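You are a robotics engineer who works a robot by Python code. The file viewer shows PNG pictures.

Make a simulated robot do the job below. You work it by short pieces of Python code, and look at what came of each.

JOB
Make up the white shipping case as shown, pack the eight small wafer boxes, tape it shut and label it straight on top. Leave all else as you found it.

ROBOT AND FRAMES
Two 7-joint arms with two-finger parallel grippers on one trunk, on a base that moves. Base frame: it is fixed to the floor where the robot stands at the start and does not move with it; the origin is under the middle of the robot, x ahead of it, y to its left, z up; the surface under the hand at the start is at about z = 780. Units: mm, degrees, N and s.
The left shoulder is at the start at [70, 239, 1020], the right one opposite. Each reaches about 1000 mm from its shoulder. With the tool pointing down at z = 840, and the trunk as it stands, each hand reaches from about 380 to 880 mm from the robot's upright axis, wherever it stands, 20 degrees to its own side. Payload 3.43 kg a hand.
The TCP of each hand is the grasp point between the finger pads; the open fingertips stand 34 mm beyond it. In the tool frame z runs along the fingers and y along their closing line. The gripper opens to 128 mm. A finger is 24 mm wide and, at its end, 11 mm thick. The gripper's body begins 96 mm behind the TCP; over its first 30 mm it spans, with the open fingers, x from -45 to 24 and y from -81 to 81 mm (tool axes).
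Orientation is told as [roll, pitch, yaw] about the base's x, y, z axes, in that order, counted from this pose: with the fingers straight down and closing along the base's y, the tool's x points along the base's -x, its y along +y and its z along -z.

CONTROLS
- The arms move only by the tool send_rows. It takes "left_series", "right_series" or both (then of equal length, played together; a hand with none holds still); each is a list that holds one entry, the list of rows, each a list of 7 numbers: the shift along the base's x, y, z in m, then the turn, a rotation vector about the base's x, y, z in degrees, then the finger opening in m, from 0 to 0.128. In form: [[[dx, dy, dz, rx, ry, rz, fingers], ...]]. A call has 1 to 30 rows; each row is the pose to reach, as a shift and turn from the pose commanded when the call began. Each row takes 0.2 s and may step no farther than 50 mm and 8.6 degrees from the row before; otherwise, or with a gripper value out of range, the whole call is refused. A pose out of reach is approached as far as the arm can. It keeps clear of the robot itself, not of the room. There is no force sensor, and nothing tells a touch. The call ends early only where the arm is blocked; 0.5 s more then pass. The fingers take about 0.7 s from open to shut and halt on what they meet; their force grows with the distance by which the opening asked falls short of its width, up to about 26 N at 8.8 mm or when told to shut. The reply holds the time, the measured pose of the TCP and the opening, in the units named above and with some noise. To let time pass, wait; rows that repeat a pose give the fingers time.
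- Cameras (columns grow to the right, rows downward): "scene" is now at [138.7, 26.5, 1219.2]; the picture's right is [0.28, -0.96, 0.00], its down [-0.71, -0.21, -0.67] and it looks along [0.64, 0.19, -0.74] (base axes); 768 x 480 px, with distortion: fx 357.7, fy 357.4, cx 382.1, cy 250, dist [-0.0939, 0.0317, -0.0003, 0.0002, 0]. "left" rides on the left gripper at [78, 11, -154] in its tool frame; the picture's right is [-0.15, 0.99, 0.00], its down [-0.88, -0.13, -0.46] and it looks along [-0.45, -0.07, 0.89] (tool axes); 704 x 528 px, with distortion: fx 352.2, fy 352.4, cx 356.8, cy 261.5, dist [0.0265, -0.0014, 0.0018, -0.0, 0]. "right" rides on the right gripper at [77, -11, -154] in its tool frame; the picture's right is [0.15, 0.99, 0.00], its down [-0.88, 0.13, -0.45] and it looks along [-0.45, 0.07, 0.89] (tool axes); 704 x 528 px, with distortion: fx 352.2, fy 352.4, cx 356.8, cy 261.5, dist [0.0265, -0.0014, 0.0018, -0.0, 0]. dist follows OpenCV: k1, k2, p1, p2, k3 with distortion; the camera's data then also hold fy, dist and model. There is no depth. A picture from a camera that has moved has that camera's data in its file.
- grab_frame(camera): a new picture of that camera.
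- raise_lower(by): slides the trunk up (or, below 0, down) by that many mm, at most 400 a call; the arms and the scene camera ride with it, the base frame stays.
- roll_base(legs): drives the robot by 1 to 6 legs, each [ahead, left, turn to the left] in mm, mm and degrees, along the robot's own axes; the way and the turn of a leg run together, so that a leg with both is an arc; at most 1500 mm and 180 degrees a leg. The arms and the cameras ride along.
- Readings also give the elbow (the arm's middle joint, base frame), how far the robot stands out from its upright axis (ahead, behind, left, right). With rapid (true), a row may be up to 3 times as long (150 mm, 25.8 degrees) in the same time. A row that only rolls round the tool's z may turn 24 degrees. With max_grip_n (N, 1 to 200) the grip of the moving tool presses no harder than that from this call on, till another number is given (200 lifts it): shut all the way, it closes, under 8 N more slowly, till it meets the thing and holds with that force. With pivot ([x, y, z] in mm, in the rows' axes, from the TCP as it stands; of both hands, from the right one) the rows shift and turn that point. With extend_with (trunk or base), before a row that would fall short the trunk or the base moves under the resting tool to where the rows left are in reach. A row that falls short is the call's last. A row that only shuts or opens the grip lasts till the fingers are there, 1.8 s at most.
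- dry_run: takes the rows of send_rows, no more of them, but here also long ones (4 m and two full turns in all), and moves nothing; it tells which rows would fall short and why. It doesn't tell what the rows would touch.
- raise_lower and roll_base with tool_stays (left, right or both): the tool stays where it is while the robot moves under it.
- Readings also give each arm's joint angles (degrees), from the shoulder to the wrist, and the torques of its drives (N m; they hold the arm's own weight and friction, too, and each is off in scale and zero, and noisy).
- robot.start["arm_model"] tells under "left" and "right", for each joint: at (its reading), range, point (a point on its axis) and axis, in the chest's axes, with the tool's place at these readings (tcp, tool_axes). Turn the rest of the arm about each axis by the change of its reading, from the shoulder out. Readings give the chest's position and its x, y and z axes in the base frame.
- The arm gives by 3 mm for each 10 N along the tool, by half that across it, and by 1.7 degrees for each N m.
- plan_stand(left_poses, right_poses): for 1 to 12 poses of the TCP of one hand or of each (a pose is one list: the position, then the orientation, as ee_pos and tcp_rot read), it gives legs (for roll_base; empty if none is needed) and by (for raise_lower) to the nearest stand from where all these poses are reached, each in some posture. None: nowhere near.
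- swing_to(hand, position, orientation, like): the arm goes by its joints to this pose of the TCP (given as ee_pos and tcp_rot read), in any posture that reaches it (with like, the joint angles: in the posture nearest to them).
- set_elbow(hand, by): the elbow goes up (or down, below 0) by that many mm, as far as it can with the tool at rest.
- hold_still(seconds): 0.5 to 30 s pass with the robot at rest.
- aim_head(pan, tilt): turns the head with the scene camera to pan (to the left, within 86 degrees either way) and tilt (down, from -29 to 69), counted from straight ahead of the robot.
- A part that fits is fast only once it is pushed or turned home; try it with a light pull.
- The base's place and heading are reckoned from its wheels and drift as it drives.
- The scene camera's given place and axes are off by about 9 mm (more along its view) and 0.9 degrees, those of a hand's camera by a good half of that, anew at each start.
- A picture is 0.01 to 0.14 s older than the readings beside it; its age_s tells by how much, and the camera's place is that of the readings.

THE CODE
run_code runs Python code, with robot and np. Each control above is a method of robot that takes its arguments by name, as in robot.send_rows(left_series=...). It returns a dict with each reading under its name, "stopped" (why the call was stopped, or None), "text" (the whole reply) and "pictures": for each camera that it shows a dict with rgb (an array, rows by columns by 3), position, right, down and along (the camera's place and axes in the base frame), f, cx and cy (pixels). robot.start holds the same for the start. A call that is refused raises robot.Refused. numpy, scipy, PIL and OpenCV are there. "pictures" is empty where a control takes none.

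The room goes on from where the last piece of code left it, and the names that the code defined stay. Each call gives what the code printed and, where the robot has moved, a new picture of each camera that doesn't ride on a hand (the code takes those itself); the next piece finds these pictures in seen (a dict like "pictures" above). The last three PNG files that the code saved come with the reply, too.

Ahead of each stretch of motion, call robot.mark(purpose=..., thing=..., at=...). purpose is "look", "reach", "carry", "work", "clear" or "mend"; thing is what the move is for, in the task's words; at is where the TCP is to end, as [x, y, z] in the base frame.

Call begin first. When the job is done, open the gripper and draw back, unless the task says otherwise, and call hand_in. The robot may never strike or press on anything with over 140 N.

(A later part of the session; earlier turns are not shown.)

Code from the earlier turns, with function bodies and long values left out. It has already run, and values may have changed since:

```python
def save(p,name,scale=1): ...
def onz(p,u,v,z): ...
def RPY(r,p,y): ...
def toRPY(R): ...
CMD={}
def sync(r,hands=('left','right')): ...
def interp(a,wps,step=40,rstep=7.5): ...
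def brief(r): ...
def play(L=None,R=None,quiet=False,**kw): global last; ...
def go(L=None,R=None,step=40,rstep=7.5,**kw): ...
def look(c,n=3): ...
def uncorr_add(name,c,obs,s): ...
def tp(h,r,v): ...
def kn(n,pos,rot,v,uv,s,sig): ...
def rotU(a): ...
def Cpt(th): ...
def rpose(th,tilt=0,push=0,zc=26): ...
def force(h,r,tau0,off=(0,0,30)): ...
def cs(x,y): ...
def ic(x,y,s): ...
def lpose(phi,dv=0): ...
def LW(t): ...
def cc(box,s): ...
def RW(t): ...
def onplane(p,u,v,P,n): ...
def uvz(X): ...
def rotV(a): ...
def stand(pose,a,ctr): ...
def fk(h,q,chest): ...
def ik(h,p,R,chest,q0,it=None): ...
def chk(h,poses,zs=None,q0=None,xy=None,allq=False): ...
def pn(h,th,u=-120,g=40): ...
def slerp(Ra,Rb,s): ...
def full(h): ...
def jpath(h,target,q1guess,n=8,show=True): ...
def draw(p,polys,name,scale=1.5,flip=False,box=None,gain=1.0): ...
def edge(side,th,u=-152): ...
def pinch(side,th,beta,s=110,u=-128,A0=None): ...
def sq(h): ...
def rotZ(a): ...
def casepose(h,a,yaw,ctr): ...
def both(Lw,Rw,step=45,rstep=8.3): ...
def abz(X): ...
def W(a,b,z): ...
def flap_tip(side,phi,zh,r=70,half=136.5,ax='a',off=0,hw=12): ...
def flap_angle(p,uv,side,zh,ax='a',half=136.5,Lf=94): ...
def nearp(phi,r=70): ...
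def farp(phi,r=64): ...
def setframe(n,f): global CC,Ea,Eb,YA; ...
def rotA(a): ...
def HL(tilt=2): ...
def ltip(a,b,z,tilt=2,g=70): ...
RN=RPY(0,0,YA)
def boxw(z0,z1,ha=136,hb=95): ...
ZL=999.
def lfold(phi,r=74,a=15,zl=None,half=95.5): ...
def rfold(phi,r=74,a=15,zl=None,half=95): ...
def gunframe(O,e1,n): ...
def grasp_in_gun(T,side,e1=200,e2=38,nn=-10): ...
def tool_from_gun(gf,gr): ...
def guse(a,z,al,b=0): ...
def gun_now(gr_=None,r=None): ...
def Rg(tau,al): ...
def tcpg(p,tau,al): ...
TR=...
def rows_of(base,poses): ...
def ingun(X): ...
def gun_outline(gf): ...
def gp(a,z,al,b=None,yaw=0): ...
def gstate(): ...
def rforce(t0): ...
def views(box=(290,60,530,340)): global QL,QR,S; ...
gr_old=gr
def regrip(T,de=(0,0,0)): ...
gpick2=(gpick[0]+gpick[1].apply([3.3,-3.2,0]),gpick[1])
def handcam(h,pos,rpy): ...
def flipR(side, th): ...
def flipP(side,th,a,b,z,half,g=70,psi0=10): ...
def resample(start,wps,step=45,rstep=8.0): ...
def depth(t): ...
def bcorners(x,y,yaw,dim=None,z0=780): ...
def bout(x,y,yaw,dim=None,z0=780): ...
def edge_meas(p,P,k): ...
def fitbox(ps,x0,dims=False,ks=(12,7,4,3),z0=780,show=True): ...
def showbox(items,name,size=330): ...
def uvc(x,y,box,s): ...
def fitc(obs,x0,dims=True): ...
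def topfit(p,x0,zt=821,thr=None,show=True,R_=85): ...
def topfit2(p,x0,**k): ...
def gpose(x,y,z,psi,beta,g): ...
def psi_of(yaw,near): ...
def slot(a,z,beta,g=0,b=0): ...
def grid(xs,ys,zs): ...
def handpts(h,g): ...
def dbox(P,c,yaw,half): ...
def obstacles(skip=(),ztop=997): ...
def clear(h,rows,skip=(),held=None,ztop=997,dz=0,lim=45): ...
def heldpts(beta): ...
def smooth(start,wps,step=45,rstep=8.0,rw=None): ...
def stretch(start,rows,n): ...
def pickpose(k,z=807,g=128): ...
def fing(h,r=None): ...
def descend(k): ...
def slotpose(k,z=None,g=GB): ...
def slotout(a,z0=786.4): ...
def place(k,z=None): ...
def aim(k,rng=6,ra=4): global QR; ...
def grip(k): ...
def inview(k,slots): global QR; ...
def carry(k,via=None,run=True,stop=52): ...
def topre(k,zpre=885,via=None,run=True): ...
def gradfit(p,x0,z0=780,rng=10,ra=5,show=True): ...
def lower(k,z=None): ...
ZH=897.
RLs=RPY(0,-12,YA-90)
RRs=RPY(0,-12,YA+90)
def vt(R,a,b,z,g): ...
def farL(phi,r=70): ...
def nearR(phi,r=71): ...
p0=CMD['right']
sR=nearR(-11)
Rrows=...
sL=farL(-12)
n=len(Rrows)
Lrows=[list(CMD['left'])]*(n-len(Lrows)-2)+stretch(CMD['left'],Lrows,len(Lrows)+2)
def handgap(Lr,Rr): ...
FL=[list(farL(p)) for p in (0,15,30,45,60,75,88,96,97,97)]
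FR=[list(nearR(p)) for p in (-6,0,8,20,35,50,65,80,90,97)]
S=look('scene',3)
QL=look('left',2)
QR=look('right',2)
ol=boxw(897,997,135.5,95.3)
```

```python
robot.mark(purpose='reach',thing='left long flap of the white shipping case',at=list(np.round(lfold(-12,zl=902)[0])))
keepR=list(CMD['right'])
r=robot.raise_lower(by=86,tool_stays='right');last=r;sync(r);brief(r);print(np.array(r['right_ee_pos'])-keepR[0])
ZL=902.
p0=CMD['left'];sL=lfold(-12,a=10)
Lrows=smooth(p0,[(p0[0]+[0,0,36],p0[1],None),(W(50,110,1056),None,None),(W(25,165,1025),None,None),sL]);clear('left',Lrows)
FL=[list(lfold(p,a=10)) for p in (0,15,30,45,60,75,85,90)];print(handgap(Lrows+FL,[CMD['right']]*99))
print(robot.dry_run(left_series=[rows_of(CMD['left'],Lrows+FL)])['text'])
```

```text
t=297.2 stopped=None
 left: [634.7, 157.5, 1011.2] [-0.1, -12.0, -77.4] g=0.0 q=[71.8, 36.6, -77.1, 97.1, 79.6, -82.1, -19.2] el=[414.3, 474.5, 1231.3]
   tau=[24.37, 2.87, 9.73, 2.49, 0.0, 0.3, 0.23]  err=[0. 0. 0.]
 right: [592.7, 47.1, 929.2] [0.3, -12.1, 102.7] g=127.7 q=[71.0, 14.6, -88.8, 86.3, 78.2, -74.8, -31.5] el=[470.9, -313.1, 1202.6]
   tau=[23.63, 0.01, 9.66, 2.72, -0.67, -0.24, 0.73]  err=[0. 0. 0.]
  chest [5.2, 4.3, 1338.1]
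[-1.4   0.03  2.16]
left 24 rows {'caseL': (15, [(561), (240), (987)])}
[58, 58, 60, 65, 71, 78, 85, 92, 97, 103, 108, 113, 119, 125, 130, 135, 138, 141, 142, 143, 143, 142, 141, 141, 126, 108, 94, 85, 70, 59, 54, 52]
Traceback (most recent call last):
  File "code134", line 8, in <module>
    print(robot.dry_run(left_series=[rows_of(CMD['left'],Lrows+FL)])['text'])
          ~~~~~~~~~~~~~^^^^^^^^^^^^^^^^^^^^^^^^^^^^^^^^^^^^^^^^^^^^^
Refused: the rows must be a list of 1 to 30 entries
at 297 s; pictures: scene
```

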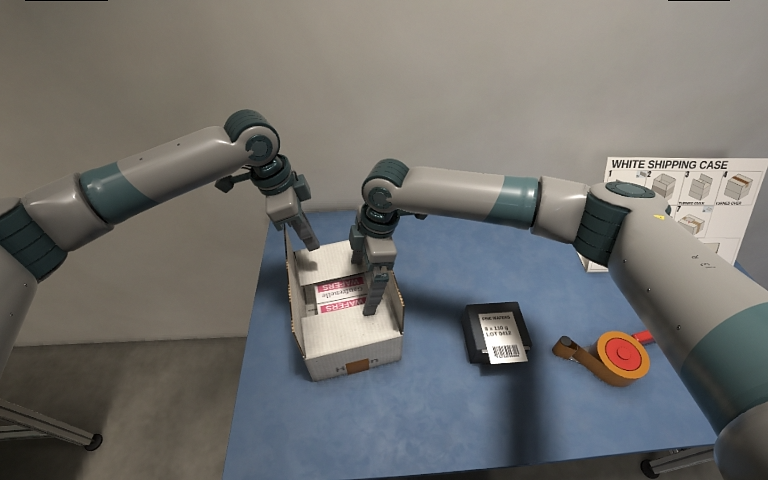

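```python
CMD['right']=keepR
J=jpath('left',sL,[20,52,-42,85,140,-55,76],n=4)
Lrows=smooth(p0,[(p0[0]+[0,0,36],p0[1],None),(W(50,115,1056),J[0][1],None),(W(35,155,1040),J[1][1],None),(W(20,170,1012),J[2][1],None),sL]);clear('left',Lrows)
print(handgap(Lrows+FL,[CMD['right']]*99))
chk('left',(Lrows+FL)[::4]+[FL[-1]],allq=True)
print(robot.dry_run(left_series=[rows_of(CMD['left'],Lrows)])['text'])
```

```text
left target q [ 13.  42. -19.  88. 132. -65.  89.] err 0.0 margin 32 elbow [ 175.  519. 1027.]
   [591. 124. 989.] z [-0.13 -0.54 -0.83] x [-0.78  0.57 -0.24]
   [568. 122. 987.] z [-0.16 -0.81 -0.57] x [-0.98  0.06  0.19]
   [562. 160. 990.] z [-0.03 -0.96 -0.27] x [-0.63 -0.19  0.75]
left 24 rows {'caseL': (15, [(561), (240), (987)])}
[58, 58, 65, 76, 88, 99, 106, 111, 116, 122, 126, 130, 133, 136, 140, 143, 146, 148, 149, 149, 147, 145, 143, 141, 125, 107, 93, 86, 71, 60, 55, 53]
    [ 634.  158. 1048.] [ 84.  38. -91.  97.  90. -75. -18.] [ 427.  480. 1303.] 40
    [ 616.  200. 1055.] [ 82.  46. -90.  93. 109. -71.  -8.] [ 390.  528. 1297.] 44
    [ 597.  236. 1052.] [ 73.  52. -82.  88. 123. -72.   4.] [ 349.  561. 1263.] 41
    [ 581.  256. 1038.] [ 55.  54. -62.  85. 128. -75.  23.] [ 304.  573. 1194.] 36
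    [ 567.  265. 1018.] [ 36.  52. -42.  83. 131. -76.  46.] [ 258.  565. 1126.] 33
    [ 562.  258. 1000.] [ 21.  46. -25.  84. 131. -74.  71.] [ 211.  539. 1062.] 33
    [564. 225. 989.] [ 12.  38. -16.  89. 127. -66.  93.] [ 177.  502. 1013.] 37
    [578. 162. 954.] [ 14.  30. -18.  86. 120. -64.  92.] [194. 450. 983.] 44
    [581. 151. 917.] [ 14.  27. -17.  80. 118. -67.  88.] [196. 426. 971.] 46
left 1338.1 ['40', '44', '41', '36', '33', '33', '37', '44', '46'] [ 14.  27. -17.  80. 118. -67.  88.] [196. 426. 971.]
every row is in reach
at 297 s; pictures: scene
```

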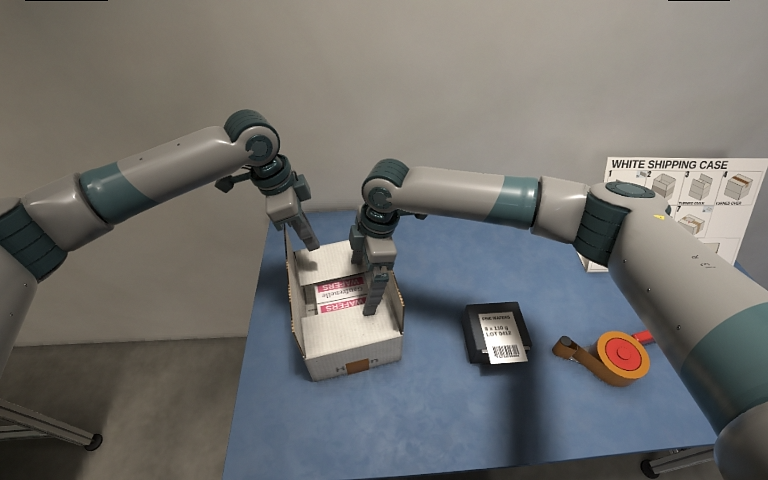

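```python
if play(Lrows,None,quiet=True):
    robot.mark(purpose='work',thing='left long flap of the white shipping case',at=list(np.round(FL[-1][0])))
    tL=last['left_joint torques']
    play(FL,None)
S=look('scene',3);QL=look('left',2);ol=boxw(780,903.6,137,97)
draw(S,ol[1:],'s.png',3,box=(220,160,500,400));draw(QL,ol[1:],'l.png',1.3,gain=1.2)
```

```text
t=305.4 stopped=None
 left: [579.9, 148.4, 917.9] [3.8, 88.3, 106.3] g=69.9 q=[21.0, 37.2, -38.7, 80.2, 139.0, -54.7, 77.0] el=[219.4, 485.1, 1016.3]
   tau=[13.84, 9.77, 5.17, 4.12, -0.02, 0.11, 0.32]  err=[-0.8 -2.7  1.1]
 right: [592.9, 46.9, 929.1] [0.3, -12.0, 102.5] g=128.3 q=[70.9, 14.6, -88.9, 86.0, 78.1, -74.8, -31.6] el=[465.1, -312.0, 1202.3]
   tau=[23.96, -0.91, 9.51, 3.42, -0.41, 0.05, 0.65]  err=[-1.2 -0.2  2.1]
 left joints allow a turn about the tool's z of: [260.0, -110.0] chest [2.9, 4.6, 1338.0]
at 305 s; pictures: scene, s.png, l.png
```

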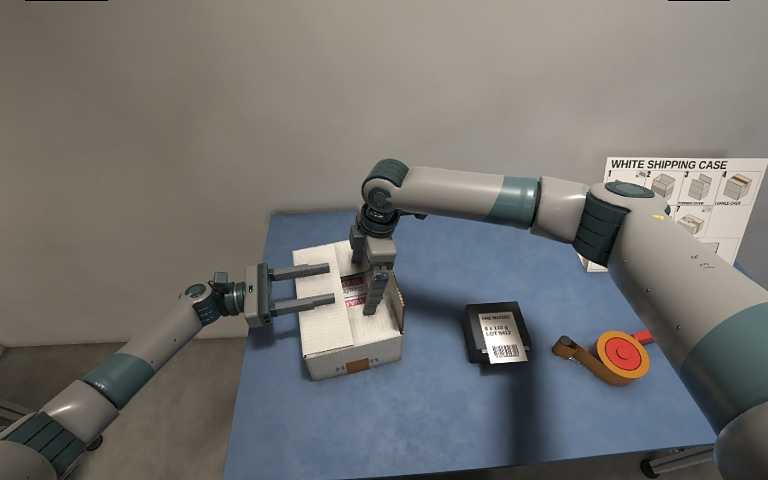

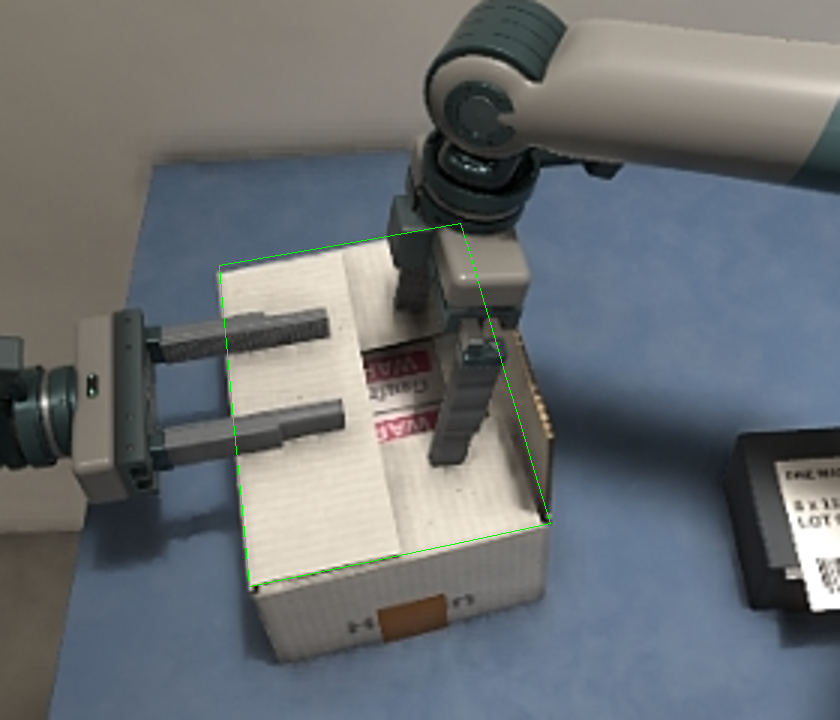

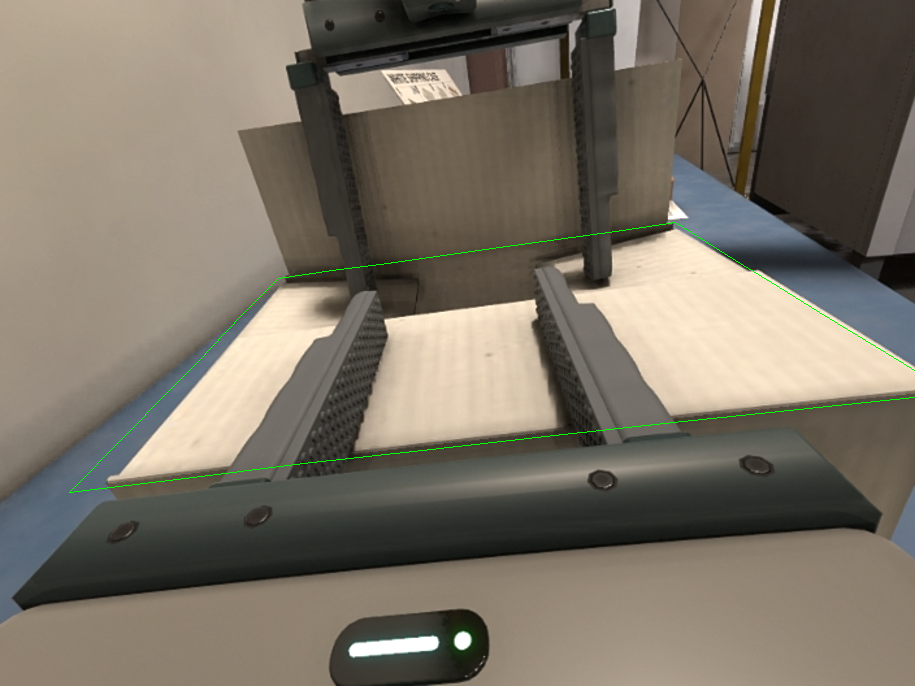

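```python
RV=RPY(0,0,YA+90)
def rfold2(phi,r=74,a=10,half=95.3,dz=0):
    f=np.radians(phi)
    return (W(a,-(half-r*np.sin(f)+1.6*np.cos(f))-12,ZL+r*np.cos(f)+1.6*np.sin(f)+34+dz),RV,0)
p0=CMD['right'];sR=rfold2(-9)
Rrows=smooth(p0,[(p0[0]+[0,0,50],p0[1],128),(W(2,-52,1036),None,None),(W(6,-88,1054),None,None),(W(10,-124,1040),RV,10),sR],step=36);clear('right',Rrows,skip=('caseL','caseN','caseF'))
FR=[list(rfold2(p)) for p in (0,15,30,45,60,75,85,90)]+[list(rfold2(90,dz=-3))]
Lp=[list(ltip(10,21,903.6-5))]
robot.mark(purpose='reach',thing='right long flap of the white shipping case',at=list(np.round(sR[0])))
if play(Lp,Rrows,quiet=True):
    QL=look('left',1);save(QL,'r.png')
    robot.mark(purpose='work',thing='right long flap of the white shipping case',at=list(np.round(FR[-1][0])))
    play(None,FR)
S=look('scene',3);QL=look('left',2)
draw(S,ol[1:],'s.png',3,box=(220,160,500,400));draw(QL,ol[1:],'l.png',1.3,gain=1.1)
```

```text
right 7 rows {'caseR': (11, [(620), (-20), (1009)])}
t=309.3 stopped=None
 left: [581.0, 147.7, 917.0] [2.5, 88.6, 105.0] g=69.8 q=[21.0, 36.8, -38.6, 79.3, 139.1, -55.2, 76.4] el=[219.3, 481.4, 1016.0]
   tau=[9.98, 10.34, 2.85, 1.57, -1.4, 0.34, 0.28]  err=[ 0.2 -2.9  5.2]
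 right: [601.8, 62.9, 939.1] [-0.1, -0.2, 102.6] g=0.1 q=[74.4, 6.7, -92.5, 80.8, 75.1, -83.2, -27.2] el=[481.7, -255.0, 1224.2]
   tau=[21.32, -3.64, 9.6, 3.72, 0.58, 0.32, 0.7]  err=[ 1.5 -2.   4.5]
 right joints allow a turn about the tool's z of: [220.0, -140.0] chest [1.3, 4.8, 1339.8]
at 309 s; pictures: scene, r.png, s.png, l.png
```

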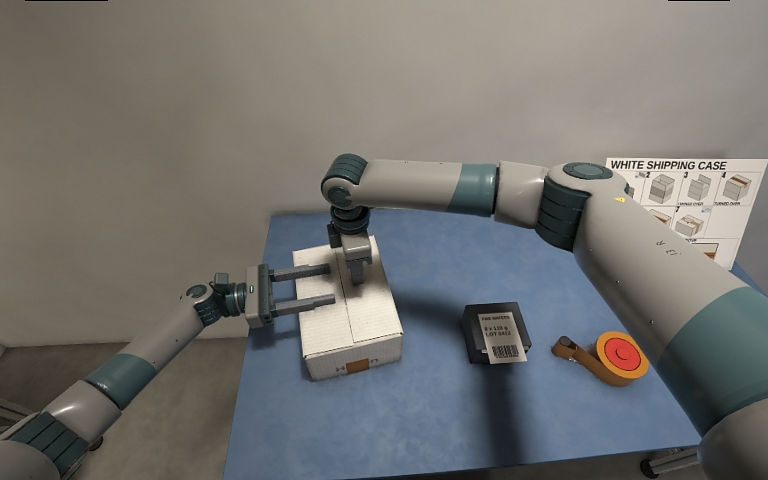

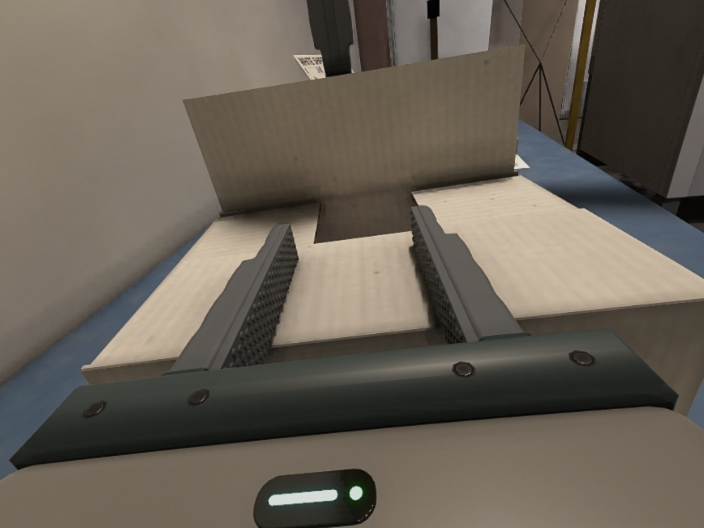

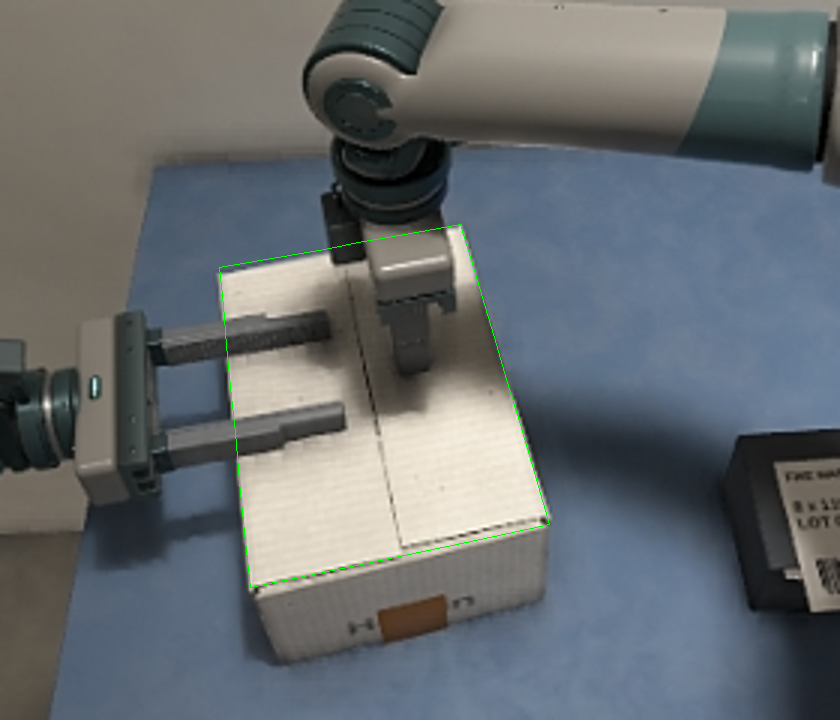

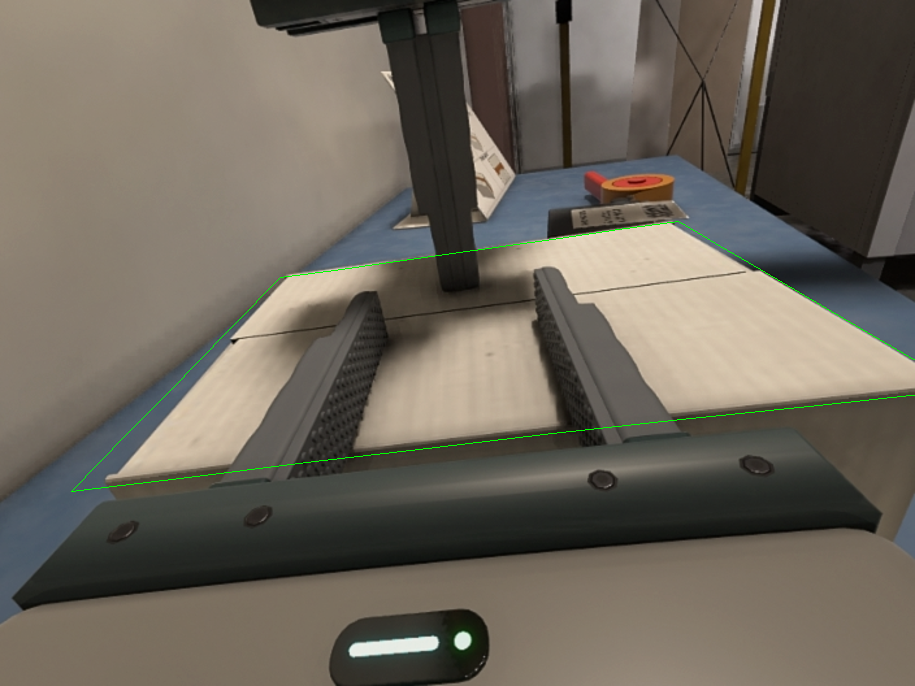

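```python
robot.mark(purpose='work',thing='long flaps of the white shipping case',at=list(np.round(ltip(12,-22,903.6)[0])))
go(L=[ltip(10,19,906.5)+(1,),ltip(11,-2,907)+(1,),ltip(12,-22,906)+(1,),ltip(12,-22,896)+(2,)],quiet=True)
print(abz(last['left_ee_pos'])-abz(CMD['left'][0]),force('left',last,tL))
gr=gr_old;pk=tool_from_gun(gpick2,gr);pk=(pk[0]+[0,-1.5,0],pk[1]);pre=(pk[0]+[0,0,100],pk[1],52)
p0=CMD['right']
Rrows=smooth(p0,[(p0[0]+[0,0,30],p0[1],None),(np.array([590,-60,1005.]),None,None),(np.array([530,-450,985.]),None,None),pre]);clear('right',Rrows,ztop=904)
print(handgap([CMD['left']]*99,Rrows)[:6]);chk('right',Rrows[::4]+[pre],allq=True)
print(robot.dry_run(right_series=[rows_of(CMD['right'],Rrows)])['text'])
QL=look('left',2);draw(QL,[],'l.png',1.2,gain=1.1)
for x in TR: print(np.round(x[0]),np.round(toRPY(x[1])))
```

```text
[-0.83 -0.43  7.92] [  4.91 -11.87 -17.19]
right 24 rows {}
[26, 37, 60, 91, 118, 141]
    [600.  63. 970.] [  82.    6. -100.   81.   85.  -78.  -24.] [ 492. -248. 1278.] 29
    [ 590.  -55. 1005.] [  89.   20. -105.   91.   95.  -77.   -0.] [ 480. -354. 1327.] 38
    [ 577. -171. 1003.] [  89.   35. -106.   95.  100.  -76.   19.] [ 437. -453. 1328.] 39
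    [ 559. -287.  998.] [  88.   49. -105.   96.  103.  -77.   34.] [ 371. -539. 1322.] 38
    [ 539. -402.  990.] [  86.   62. -104.   91.  107.  -77.   47.] [ 298. -597. 1315.] 38
    [ 518. -507.  966.] [  80.   70. -101.   83.  111.  -75.   60.] [ 240. -627. 1303.] 40
    [ 499. -581.  918.] [ 71.  73. -97.  73. 115. -71.  68.] [ 216. -635. 1283.] 44
right 1339.6 ['29', '38', '39', '38', '38', '40', '44'] [ 71.  73. -97.  73. 115. -71.  68.] [ 216. -635. 1283.]
every row is in reach
[ 530. -520. 1010.] [  3.  26. -42.]
[ 570. -420. 1080.] [19. 25.  5.]
[ 620. -290. 1150.] [34.  3. 45.]
[ 670. -130. 1205.] [ 30. -33.  71.]
[ 712.   20. 1236.] [  2. -60. 100.]
[ 744.  118. 1225.] [-16. -67. 117.]
[ 748.  119. 1195.] [-21. -67. 121.]
[ 748.  119. 1143.] [-21. -67. 121.]
at 311 s; pictures: scene, l.png
```

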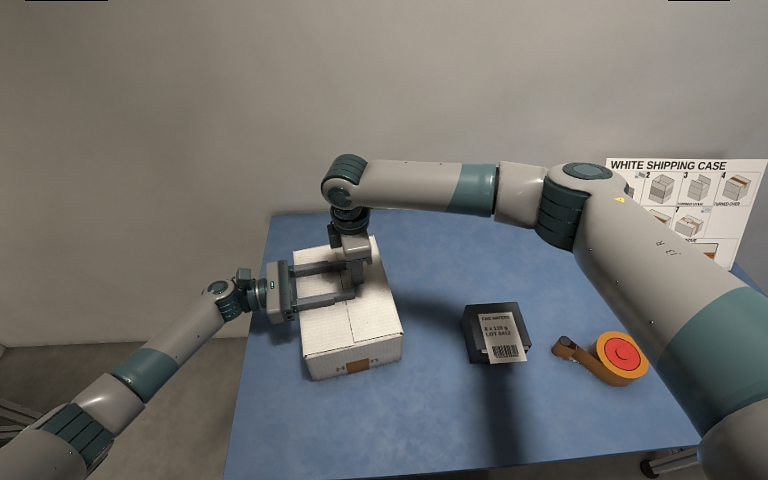

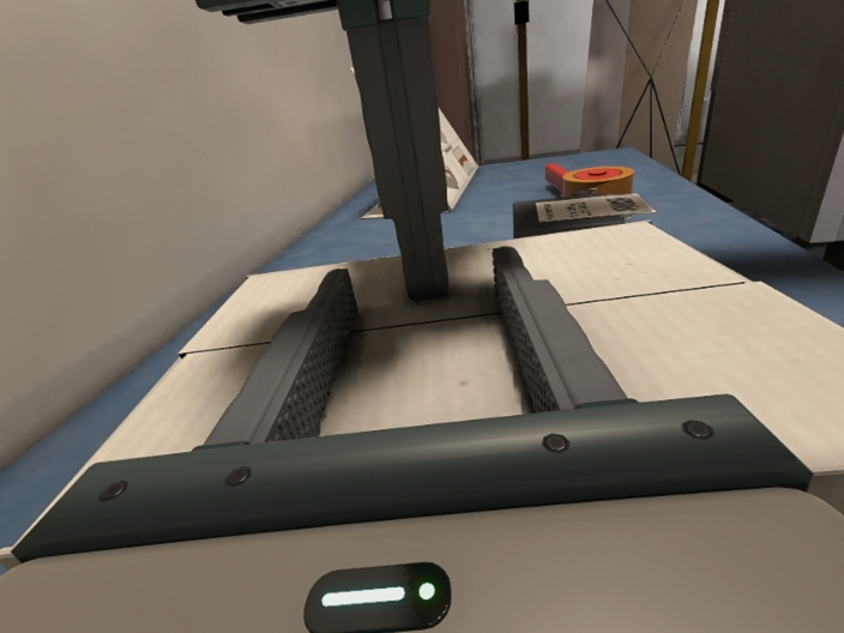

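```python
robot.mark(purpose='reach',thing='tape gun',at=list(np.round(pk[0])))
play(None,Rrows)
S=look('scene',4);QL=look('left',2);QR=look('right',2)
gpk=(gpick2[0]+[0,-1.5,0],gpick2[1])
def handle_out(gf):
    O,R=gf;return [O+R.apply(np.array([[e1,e2,-14] for e1,e2 in ((162,26),(292,26),(292,50),(162,50),(162,26))],float))]
draw(QR,gun_outline(gpk)+fing('right'),'r.png',1.5,gain=1.2);draw(S,ol[1:],'s.png',5,box=(270,220,430,390));draw(QL,[],'l.png',1.2,gain=1.1)
```

```text
t=316.2 stopped=None
 left: [592.4, 108.8, 917.2] [0.6, 89.0, 103.3] g=69.9 q=[23.4, 33.3, -41.2, 78.2, 138.0, -52.3, 76.8] el=[236.2, 459.7, 1012.4]
   tau=[7.68, 8.57, 0.45, 0.03, -2.57, 1.24, 0.24]  err=[ 0.1 -0.3  8. ]
 right: [496.3, -584.0, 917.4] [-0.2, 21.8, -76.5] g=52.2 q=[59.5, 73.4, -81.1, 73.9, 109.3, -74.4, 69.7] el=[204.9, -636.8, 1264.5]
   tau=[14.06, 12.47, 10.77, 1.98, 0.52, -0.53, 0.76]  err=[-2.3 -2.6 -0.9]
 right joints allow a turn about the tool's z of: [100.0, -240.0] chest [0.8, 2.1, 1338.8]
at 316 s; pictures: scene, r.png, s.png, l.png
```

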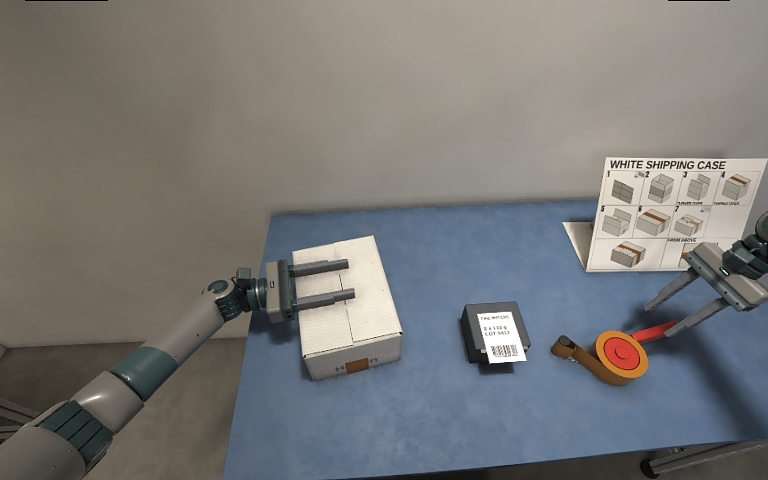

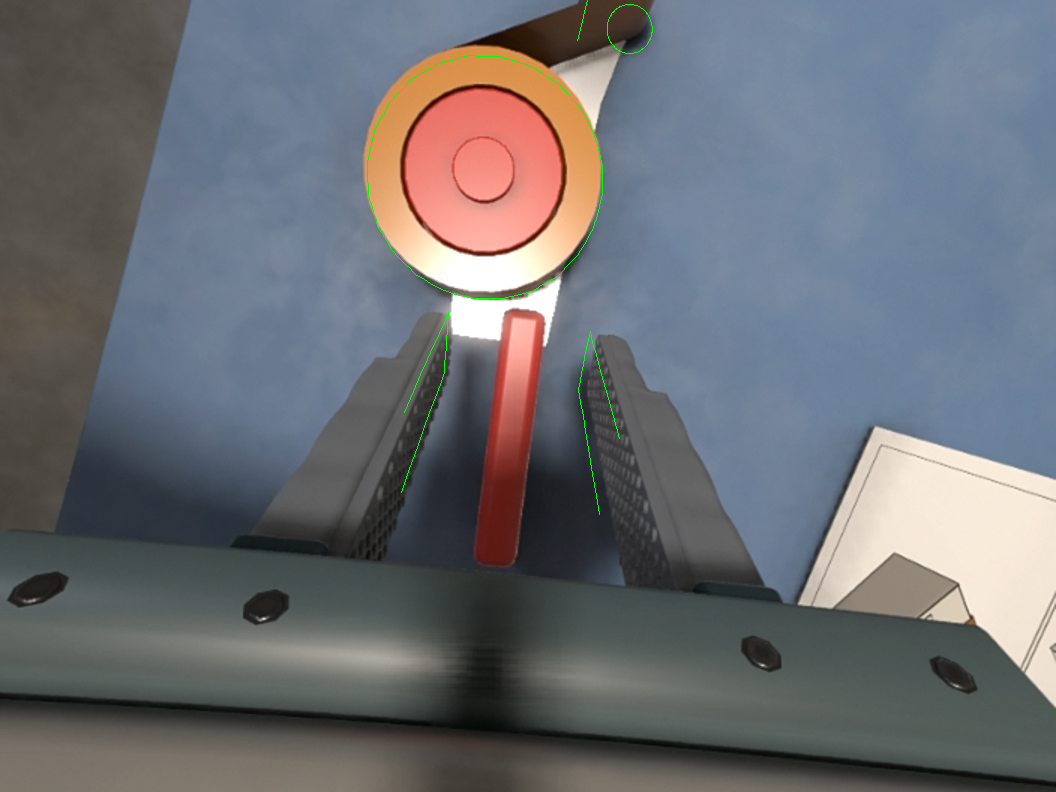

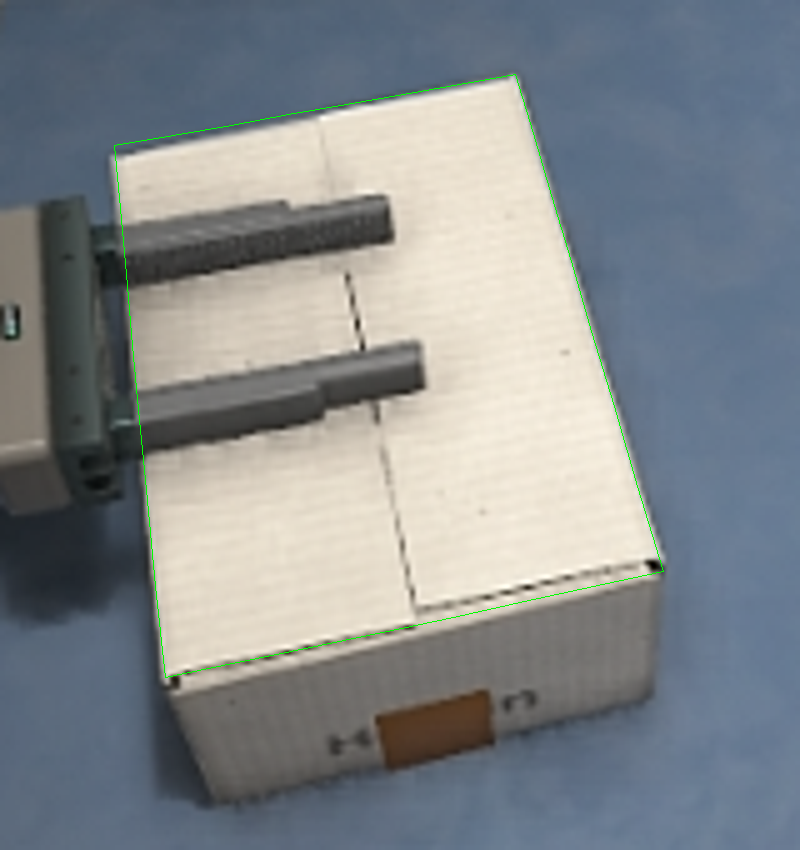

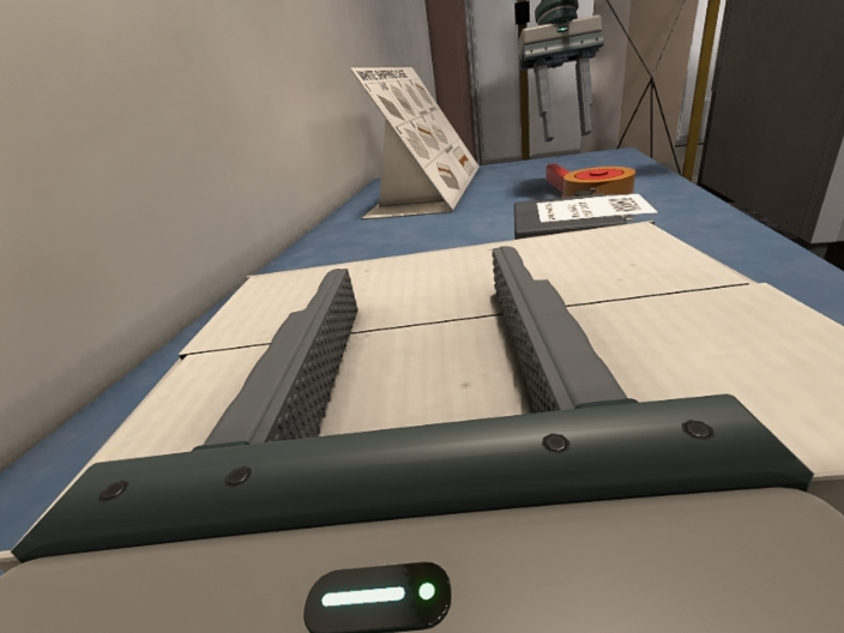

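```python
bx=(270,220)
for nm,(x,y) in dict(seamfar=(322,118),seamnearR=(415,609),seamnearL=(412,626),FL=(110,157),FR=(515,76),NR=(662,572),NL=(167,688),mid=(377,420)).items():
    print(nm,np.round(abz(onz(S,*uvc(x,y,bx,5),903.6)),1))
for nm,(x,y) in dict(NLb=(215,802),NRb=(655,697),tl=(388,770),tr=(495,742)).items(): print(nm,np.round(abz(onz(S,*uvc(x,y,bx,5),780)),1))
hub=onz(QR,483/1.5,170/1.5,833);mod=gpk[0]+gpk[1].apply([103,63,-26]);print(hub,mod)
for u,v in ((504,318),(545,321),(476,556),(518,560)):
    print(np.round(gpk[1].inv().apply(onz(QR,u/1.5,v/1.5,822)-gpk[0]),1))
```

```text
seamfar [131.2  -1.3 903.6]
seamnearR [-130.3   -0.1  903.6]
seamnearL [-137.     2.3  903.6]
FL [130.5  99.7 903.6]
FR [136.2 -96.5 903.6]
NR [-137.   -96.5  903.6]
NL [-141.4   96.7  903.6]
mid [-42.1   0.2 903.6]
NLb [-137.9   98.7  780. ]
NRb [-134.3  -98.   780. ]
tl [-140.3   23.4  780. ]
tr [-138.4  -24.5  780. ]
[ 450.78 -499.9   833.  ] [ 453.81 -503.66  833.  ]
[163.5  47.3 -15. ]
[162.3  27.  -15. ]
[285.1  46.4 -15. ]
[284.9  24.8 -15. ]
at 316 s; pictures: none, as the robot has not moved
```

```python
print(gr_old[0],gr_old[1].as_matrix().round(2))
d=gpk[1].inv().apply(hub-mod);print(d)
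gpk=(gpk[0]+gpk[1].apply([d[0],0.5,0]),gpk[1]);pk=tool_from_gun(gpk,gr);print(pk[0])
go(R=[(pk[0]+[0,0,55],pk[1],50,1),(pk[0]+[0,0,15],pk[1],48,1),(pk[0],pk[1],48,1),(pk[0],pk[1],0,1)],step=48)
QR=look('right',2);draw(QR,gun_outline(gun_now())+fing('right'),'r.png',1.4,gain=1.2)
```

```text
[189.08  37.7  -11.3 ] [[-0.93 -0.   -0.37]
 [ 0.   -1.    0.  ]
 [-0.37  0.    0.93]]
[-4.37  2.06  0.  ]
[ 497.09 -577.27  818.3 ]
t=317.7 stopped=None
 left: [592.5, 108.7, 917.2] [0.4, 89.0, 103.0] g=69.9 q=[23.4, 33.3, -41.3, 78.4, 138.0, -52.1, 77.0] el=[237.6, 458.1, 1006.2]
   tau=[7.76, 8.8, 0.54, 0.22, -2.5, 1.09, 0.25]  err=[ 0.2 -0.4  8. ]
 right: [495.6, -582.2, 816.0] [-0.1, 21.9, -76.4] g=21.9 q=[52.1, 66.1, -83.7, 62.9, 112.4, -66.3, 61.7] el=[231.9, -616.0, 1213.7]
   tau=[14.95, 15.28, 9.23, 0.85, 0.1, -0.74, 0.73]  err=[-1.5 -4.9 -2.3]
 right joints allow a turn about the tool's z of: [110.0, -230.0] chest [1.2, 3.9, 1337.8]
at 318 s; pictures: scene, r.png
```

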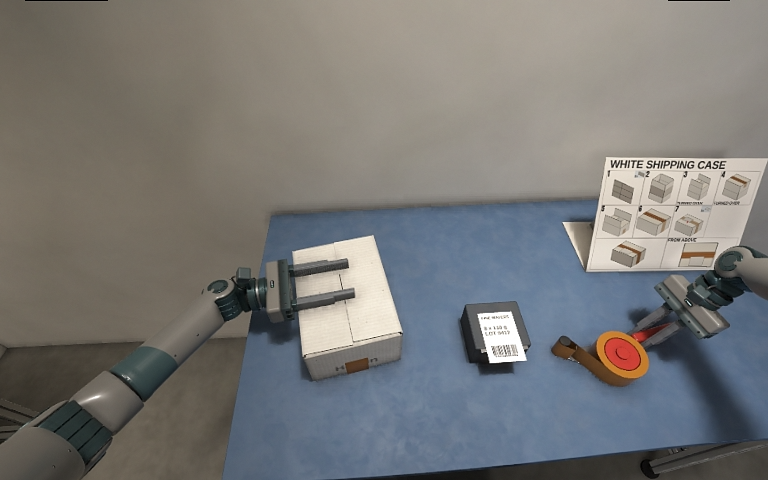

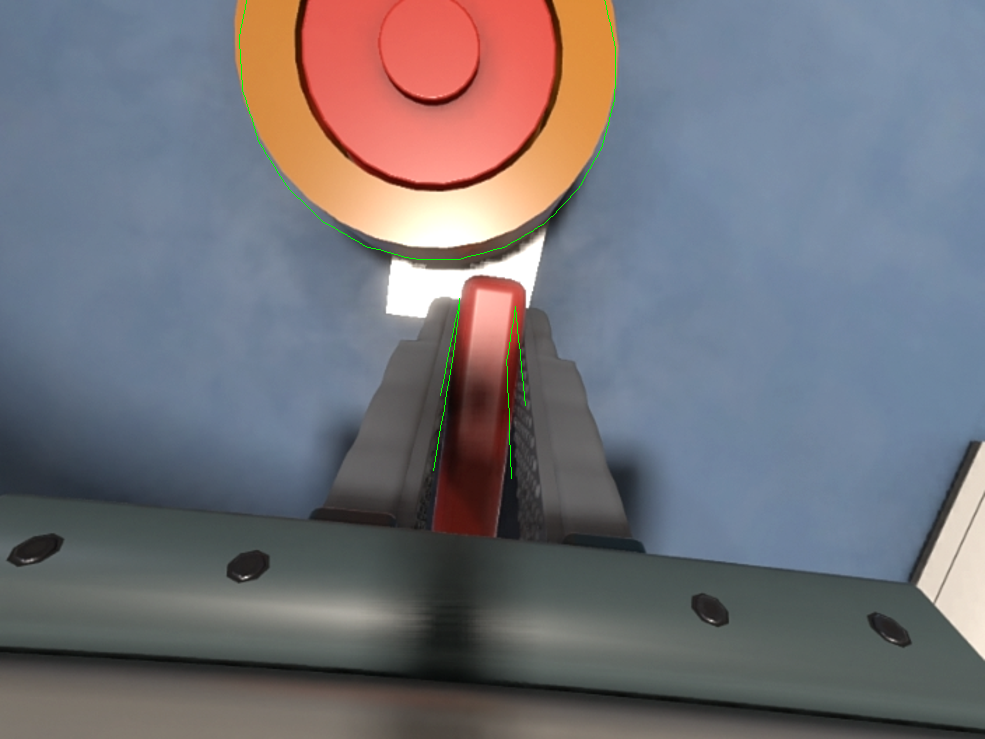

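```python
B0=0.;TOP=903.6
t_=np.linspace(0,2*np.pi,16,endpoint=False)
GP=np.concatenate([[[c1+r_*np.cos(x),c2+r_*np.sin(x),n_] for x in t_] for c1,c2,r_ in ((0,0,13),(103,63,55)) for n_ in (-27,0,27)]+[grid([10],[30],[-27,0,27]),grid(np.linspace(20,290,10),[15,50],[-20,27])])
GPt=gr[1].inv().apply(GP-gr[0])
def clearg(rows,skip=('gun',),lim=60,start=True):
    O=obstacles(skip+('caseL','caseR','caseF','caseN'));O['case']=(W(-1.5,0,(780+TOP)/2),YA,(137.5,97.5,(TOP-780)/2));best={}
    from scipy.spatial import cKDTree
    l=CMD['left'];T_=cKDTree(l[0]+l[1].apply(handpts('left',l[2])))
    st=([list(CMD['right'])] if start else [])+[list(x) for x in rows]
    for p,R,g in [st[0]]+interp(st[0],[tuple(x) for x in st[1:]],12,3):
        for nm,P in (('gun',GPt),('hand',handpts('right',22))):
            P=p+R.apply(P)
            for k,d in [(k,dbox(P,*o).min()) for k,o in O.items()]+[('lefthand',T_.query(P)[0].min())]:
                if d<best.get(nm+'-'+k,(1e9,))[0]: best[nm+'-'+k]=(round(float(d)),[int(v) for v in p])
    print(len(rows),'rows',{k:v for k,v in best.items() if v[0]<lim})
p0=CMD['right']
wp=[(p0[0]+[0,0,60],p0[1],0),(np.array([530,-520,965.]),TR[0][1],0),(np.array([575,-420,1010.]),TR[1][1],0),(np.array([630,-290,1062.]),TR[2][1],0),(np.array([685,-130,1105.]),TR[3][1],0),(np.array([735,20,1122.]),TR[4][1],0),gp(166,TOP+4,82),gp(157,TOP-30,84),gp(156,TOP-56,84)]
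rowsT=smooth(p0,wp,45,8.2);clearg(rowsT[2:],start=False)
chk('right',rowsT[::5]+[rowsT[-1]],allq=True)
for x in rowsT[-12:]:
    Rg_=x[1]*gr[1].inv();print(np.round(abz(x[0]-Rg_.apply(gr[0]))),end=' ')
```

```text
28 rows {'gun-table': (55, [754, 124, 1039]), 'gun-sheet': (37, [545, -488, 983]), 'gun-case': (5, [754, 112, 1102]), 'gun-lefthand': (54, [744, 62, 1119]), 'hand-sheet': (19, [577, -414, 1012])}
    [ 497. -577.  864.] [ 57.  69. -85.  69. 111. -69.  66.] [ 221. -626. 1241.] 46
    [ 534. -513.  970.] [  83.   63. -106.   71.  116.  -85.   41.] [ 290. -603. 1303.] 30
    [ 577. -415. 1012.] [  91.   50. -114.   68.  124.  -90.   10.] [ 368. -544. 1330.] 25
    [ 627. -298. 1059.] [  93.   39. -111.   65.  131.  -90.  -22.] [ 418. -486. 1345.] 25
    [ 677. -155. 1100.] [ 86.  32. -92.  63. 130. -85. -47.] [ 448. -435. 1310.] 30
    [ 735.   20. 1122.] [ 74.  16. -68.  50. 125. -76. -77.] [ 474. -326. 1233.] 39
    [ 755.  125. 1040.] [  72.   -7.  -69.   10.  134.  -79. -107.] [ 473. -157. 1220.] X3
right 1337.8 ['46', '30', '25', '25', '30', '39', 'X3'] [  72.   -7.  -69.   10.  134.  -79. -107.] [ 473. -157. 1220.]
[-161. -368.  998.] [-131. -346.  987.] [-100. -322.  977.] [ -66. -293.  965.] [ -28. -253.  955.] [  11. -212.  947.] [  52. -167.  940.] [  90. -121.  934.] [119. -74. 929.] [148. -25. 920.] [161.   2. 890.] [156.   2. 848.]
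at 318 s; pictures: none, as the robot has not moved
```

```python
wp=[(p0[0]+[0,0,60],p0[1],0),(np.array([520,-520,965.]),TR[0][1],0),(np.array([560,-415,1015.]),TR[1][1],0),(np.array([620,-285,1068.]),TR[2][1],0),(np.array([685,-130,1115.]),TR[3][1],0),(np.array([735,20,1136.]),TR[4][1],0),gp(158,TOP+32,82),gp(161,TOP+8,84),gp(160,TOP-14,84)]
rowsT=smooth(p0,wp,45,8.2);clearg(rowsT[2:],start=False)
for x in rowsT[-8:]:
    Rg_=x[1]*gr[1].inv();print(np.round(abz(x[0]-Rg_.apply(gr[0]))),end=' ')
print();chk('right',rowsT[::5]+[rowsT[-1]])
stroke=[gp(139,TOP-54,84),gp(139,TOP,84),gp(120,TOP+10,72),gp(0,TOP+10,55),gp(-140,TOP+9,45),gp(-155,TOP-10,8),gp(-155,TOP-60,8),gp(-160,TOP-60,57)]
chk('right',stroke,[1298],q0=[72,5,-69,40,130,-79,-100],allq=True)
clearg(stroke,start=False)
print(robot.dry_run(right_series=[rows_of(CMD['right'],rowsT)])['text'])
```

```text
27 rows {'gun-sheet': (50, [533, -484, 986]), 'gun-case': (11, [757, 125, 1092]), 'gun-lefthand': (54, [740, 66, 1134]), 'hand-sheet': (35, [561, -410, 1016])}
[ -48. -275.  971.] [  -8. -234.  963.] [  33. -190.  956.] [  73. -144.  950.] [105. -95. 946.] [130. -42. 942.] [159.   2. 931.] [160.   2. 890.] 
right 1337.8 ['46', '30', '26', '26', '30', '37', '19'] [ 73.  -3. -64.  21. 128. -77. -99.] [ 479. -187. 1226.]
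    [ 738.  121. 1042.] [ 69.   4. -64.  39. 126. -71. -91.] [ 474. -240. 1158.] 27
    [ 738.  121. 1096.] [ 72.   6. -63.  45. 125. -71. -84.] [ 480. -254. 1179.] 29
    [ 680.  108. 1105.] [ 63.  16. -58.  73. 113. -60. -79.] [ 451. -329. 1127.] 39
    [ 510.   69. 1090.] [ 50.  33. -60. 116.  93. -41. -68.] [ 365. -448. 1072.] 28
    [ 344.   31. 1073.] [ 30.  42. -56. 144.  64. -39. -56.] [ 255. -503. 1018.] 0
    [257.  11. 957.] [ 16.  51. -79. 135.  30.  -0. -89.] [ 154. -550. 1017.] 9
    [257.  11. 907.] [ 17.  50. -84. 127.  28.   7. -88.] [ 161. -542. 1010.] 17
    [ 360.   35. 1023.] [ 45.  46. -78. 136.  67. -26. -49.] [ 302. -521. 1077.] 8
right 1298 ['27', '29', '39', '28', '0', '9', '17', '8'] [ 45.  46. -78. 136.  67. -26. -49.] [ 302. -521. 1077.]
8 rows {'gun-table': (39, [317, 25, 975]), 'gun-case': (-11, [303, 22, 1019]), 'gun-lefthand': (2, [589, 87, 1097]), 'hand-table': (49, [256, 11, 907])}
every row is in reach
at 318 s; pictures: scene
```

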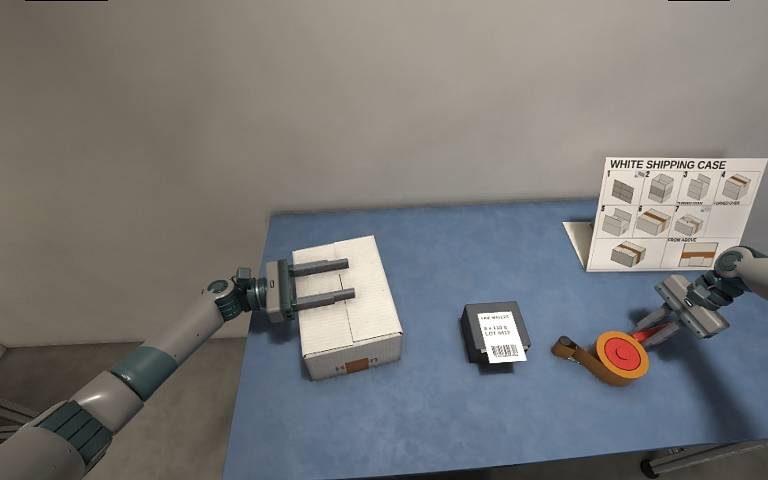

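```python
stroke=[gp(160,TOP-14,84),gp(154,TOP-52,84),gp(139,TOP-52,84),gp(120,TOP+10,72),gp(0,TOP+10,52),gp(-100,TOP+9,40),gp(-140,TOP+9,33),gp(-155,TOP-10,8),gp(-155,TOP-60,8),gp(-160,TOP-60,57)]
chk('right',stroke,[1338,1325,1315],q0=[72,5,-69,40,130,-79,-100])
chk('right',stroke,[1318],q0=[72,5,-69,40,130,-79,-100],allq=True)
```

```text
right 1338 ['19', '11', '25', '40', '29', '9', '3', '15', '24', '13'] [ 45.  46. -83. 131.  69. -20. -55.] [ 299. -521. 1114.]
right 1325 ['22', '19', '26', '40', '28', '7', '2', '13', '22', '11'] [ 45.  46. -82. 133.  68. -22. -53.] [ 299. -522. 1102.]
right 1315 ['23', '22', '26', '40', '27', '7', '1', '12', '20', '10'] [ 45.  46. -80. 134.  68. -23. -51.] [ 301. -522. 1094.]
    [ 759.  125. 1082.] [ 73.  -1. -64.  26. 128. -76. -95.] [ 482. -202. 1209.] 22
    [ 753.  124. 1044.] [ 71.  -2. -64.  23. 128. -76. -99.] [ 476. -194. 1193.] 21
    [ 738.  121. 1044.] [ 68.   3. -64.  36. 126. -71. -93.] [ 471. -232. 1172.] 26
    [ 680.  108. 1105.] [ 64.  17. -62.  72. 118. -57. -82.] [ 451. -334. 1150.] 40
    [ 501.   67. 1086.] [ 52.  36. -68. 116.  94. -33. -73.] [ 363. -466. 1107.] 28
    [ 370.   37. 1063.] [ 34.  43. -64. 137.  64. -30. -65.] [ 263. -510. 1051.] 7
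    [ 314.   25. 1047.] [ 24.  47. -65. 143.  52. -26. -69.] [ 209. -528. 1036.] 1
    [257.  11. 957.] [ 16.  51. -81. 132.  30.   3. -89.] [ 157. -547. 1035.] 12
    [257.  11. 907.] [ 18.  49. -86. 124.  27.  10. -88.] [ 163. -537. 1026.] 20
    [ 360.   35. 1023.] [ 45.  46. -81. 134.  68. -23. -52.] [ 300. -522. 1096.] 10
right 1318 ['22', '21', '26', '40', '28', '7', '1', '12', '20', '10'] [ 45.  46. -81. 134.  68. -23. -52.] [ 300. -522. 1096.]
at 318 s; pictures: none, as the robot has not moved
```

```python
wp=wp[:-1]+[gp(158,TOP-22,84),gp(153,TOP-52,84)]
rowsT=smooth(p0,wp,45,8.2);clearg(rowsT[2:],start=False)
tx=robot.dry_run(right_series=[rows_of(CMD['right'],rowsT)])['text'];print(tx)
if 'every' in tx:
    robot.mark(purpose='carry',thing='tape gun',at=list(np.round(rowsT[-1][0])))
    k=len(rowsT)-2
    play(None,rowsT[:k]);gstate()
    def views():
        global S,QL,QR
        S=look('scene',2);QR=look('right',1);QL=look('left',2);o=gun_outline(gun_now())
        draw(S,o[:2],'s.png',4,box=(265,150,465,400));draw(QL,o,'l.png',1.5,gain=1.15);draw(QR,o,'r.png',.9,gain=1.3)
    views()
```

```text
28 rows {'gun-table': (59, [751, 123, 1043]), 'gun-sheet': (50, [533, -484, 986]), 'gun-case': (4, [751, 123, 1043]), 'gun-lefthand': (54, [739, 59, 1135]), 'hand-sheet': (35, [564, -405, 1019])}
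every row is in reach
t=323.8 stopped=None
 left: [593.2, 107.8, 918.6] [1.4, 89.0, 104.0] g=69.8 q=[23.3, 33.5, -41.3, 79.2, 137.9, -51.6, 77.3] el=[238.0, 460.6, 1007.7]
   tau=[7.52, 11.09, 1.18, -1.13, -2.58, 0.95, 0.19]  err=[ 0.9 -1.3  9.4]
 right: [750.3, 123.1, 1127.7] [-18.3, -66.9, 119.5] g=21.9 q=[69.3, 3.8, -52.8, 42.4, 115.0, -74.3, -84.3] el=[479.4, -236.8, 1206.7]
   tau=[32.37, -1.4, 9.12, 9.47, 1.83, 0.06, 0.56]  err=[ 0.8 -0.  -0.8]
 right joints allow a turn about the tool's z of: [270.0, -80.0] chest [3.2, 5.6, 1336.6]
roller [155.08   1.41 935.41] alpha 82.9 grip 21.9
at 324 s; pictures: scene, s.png, l.png, r.png
```

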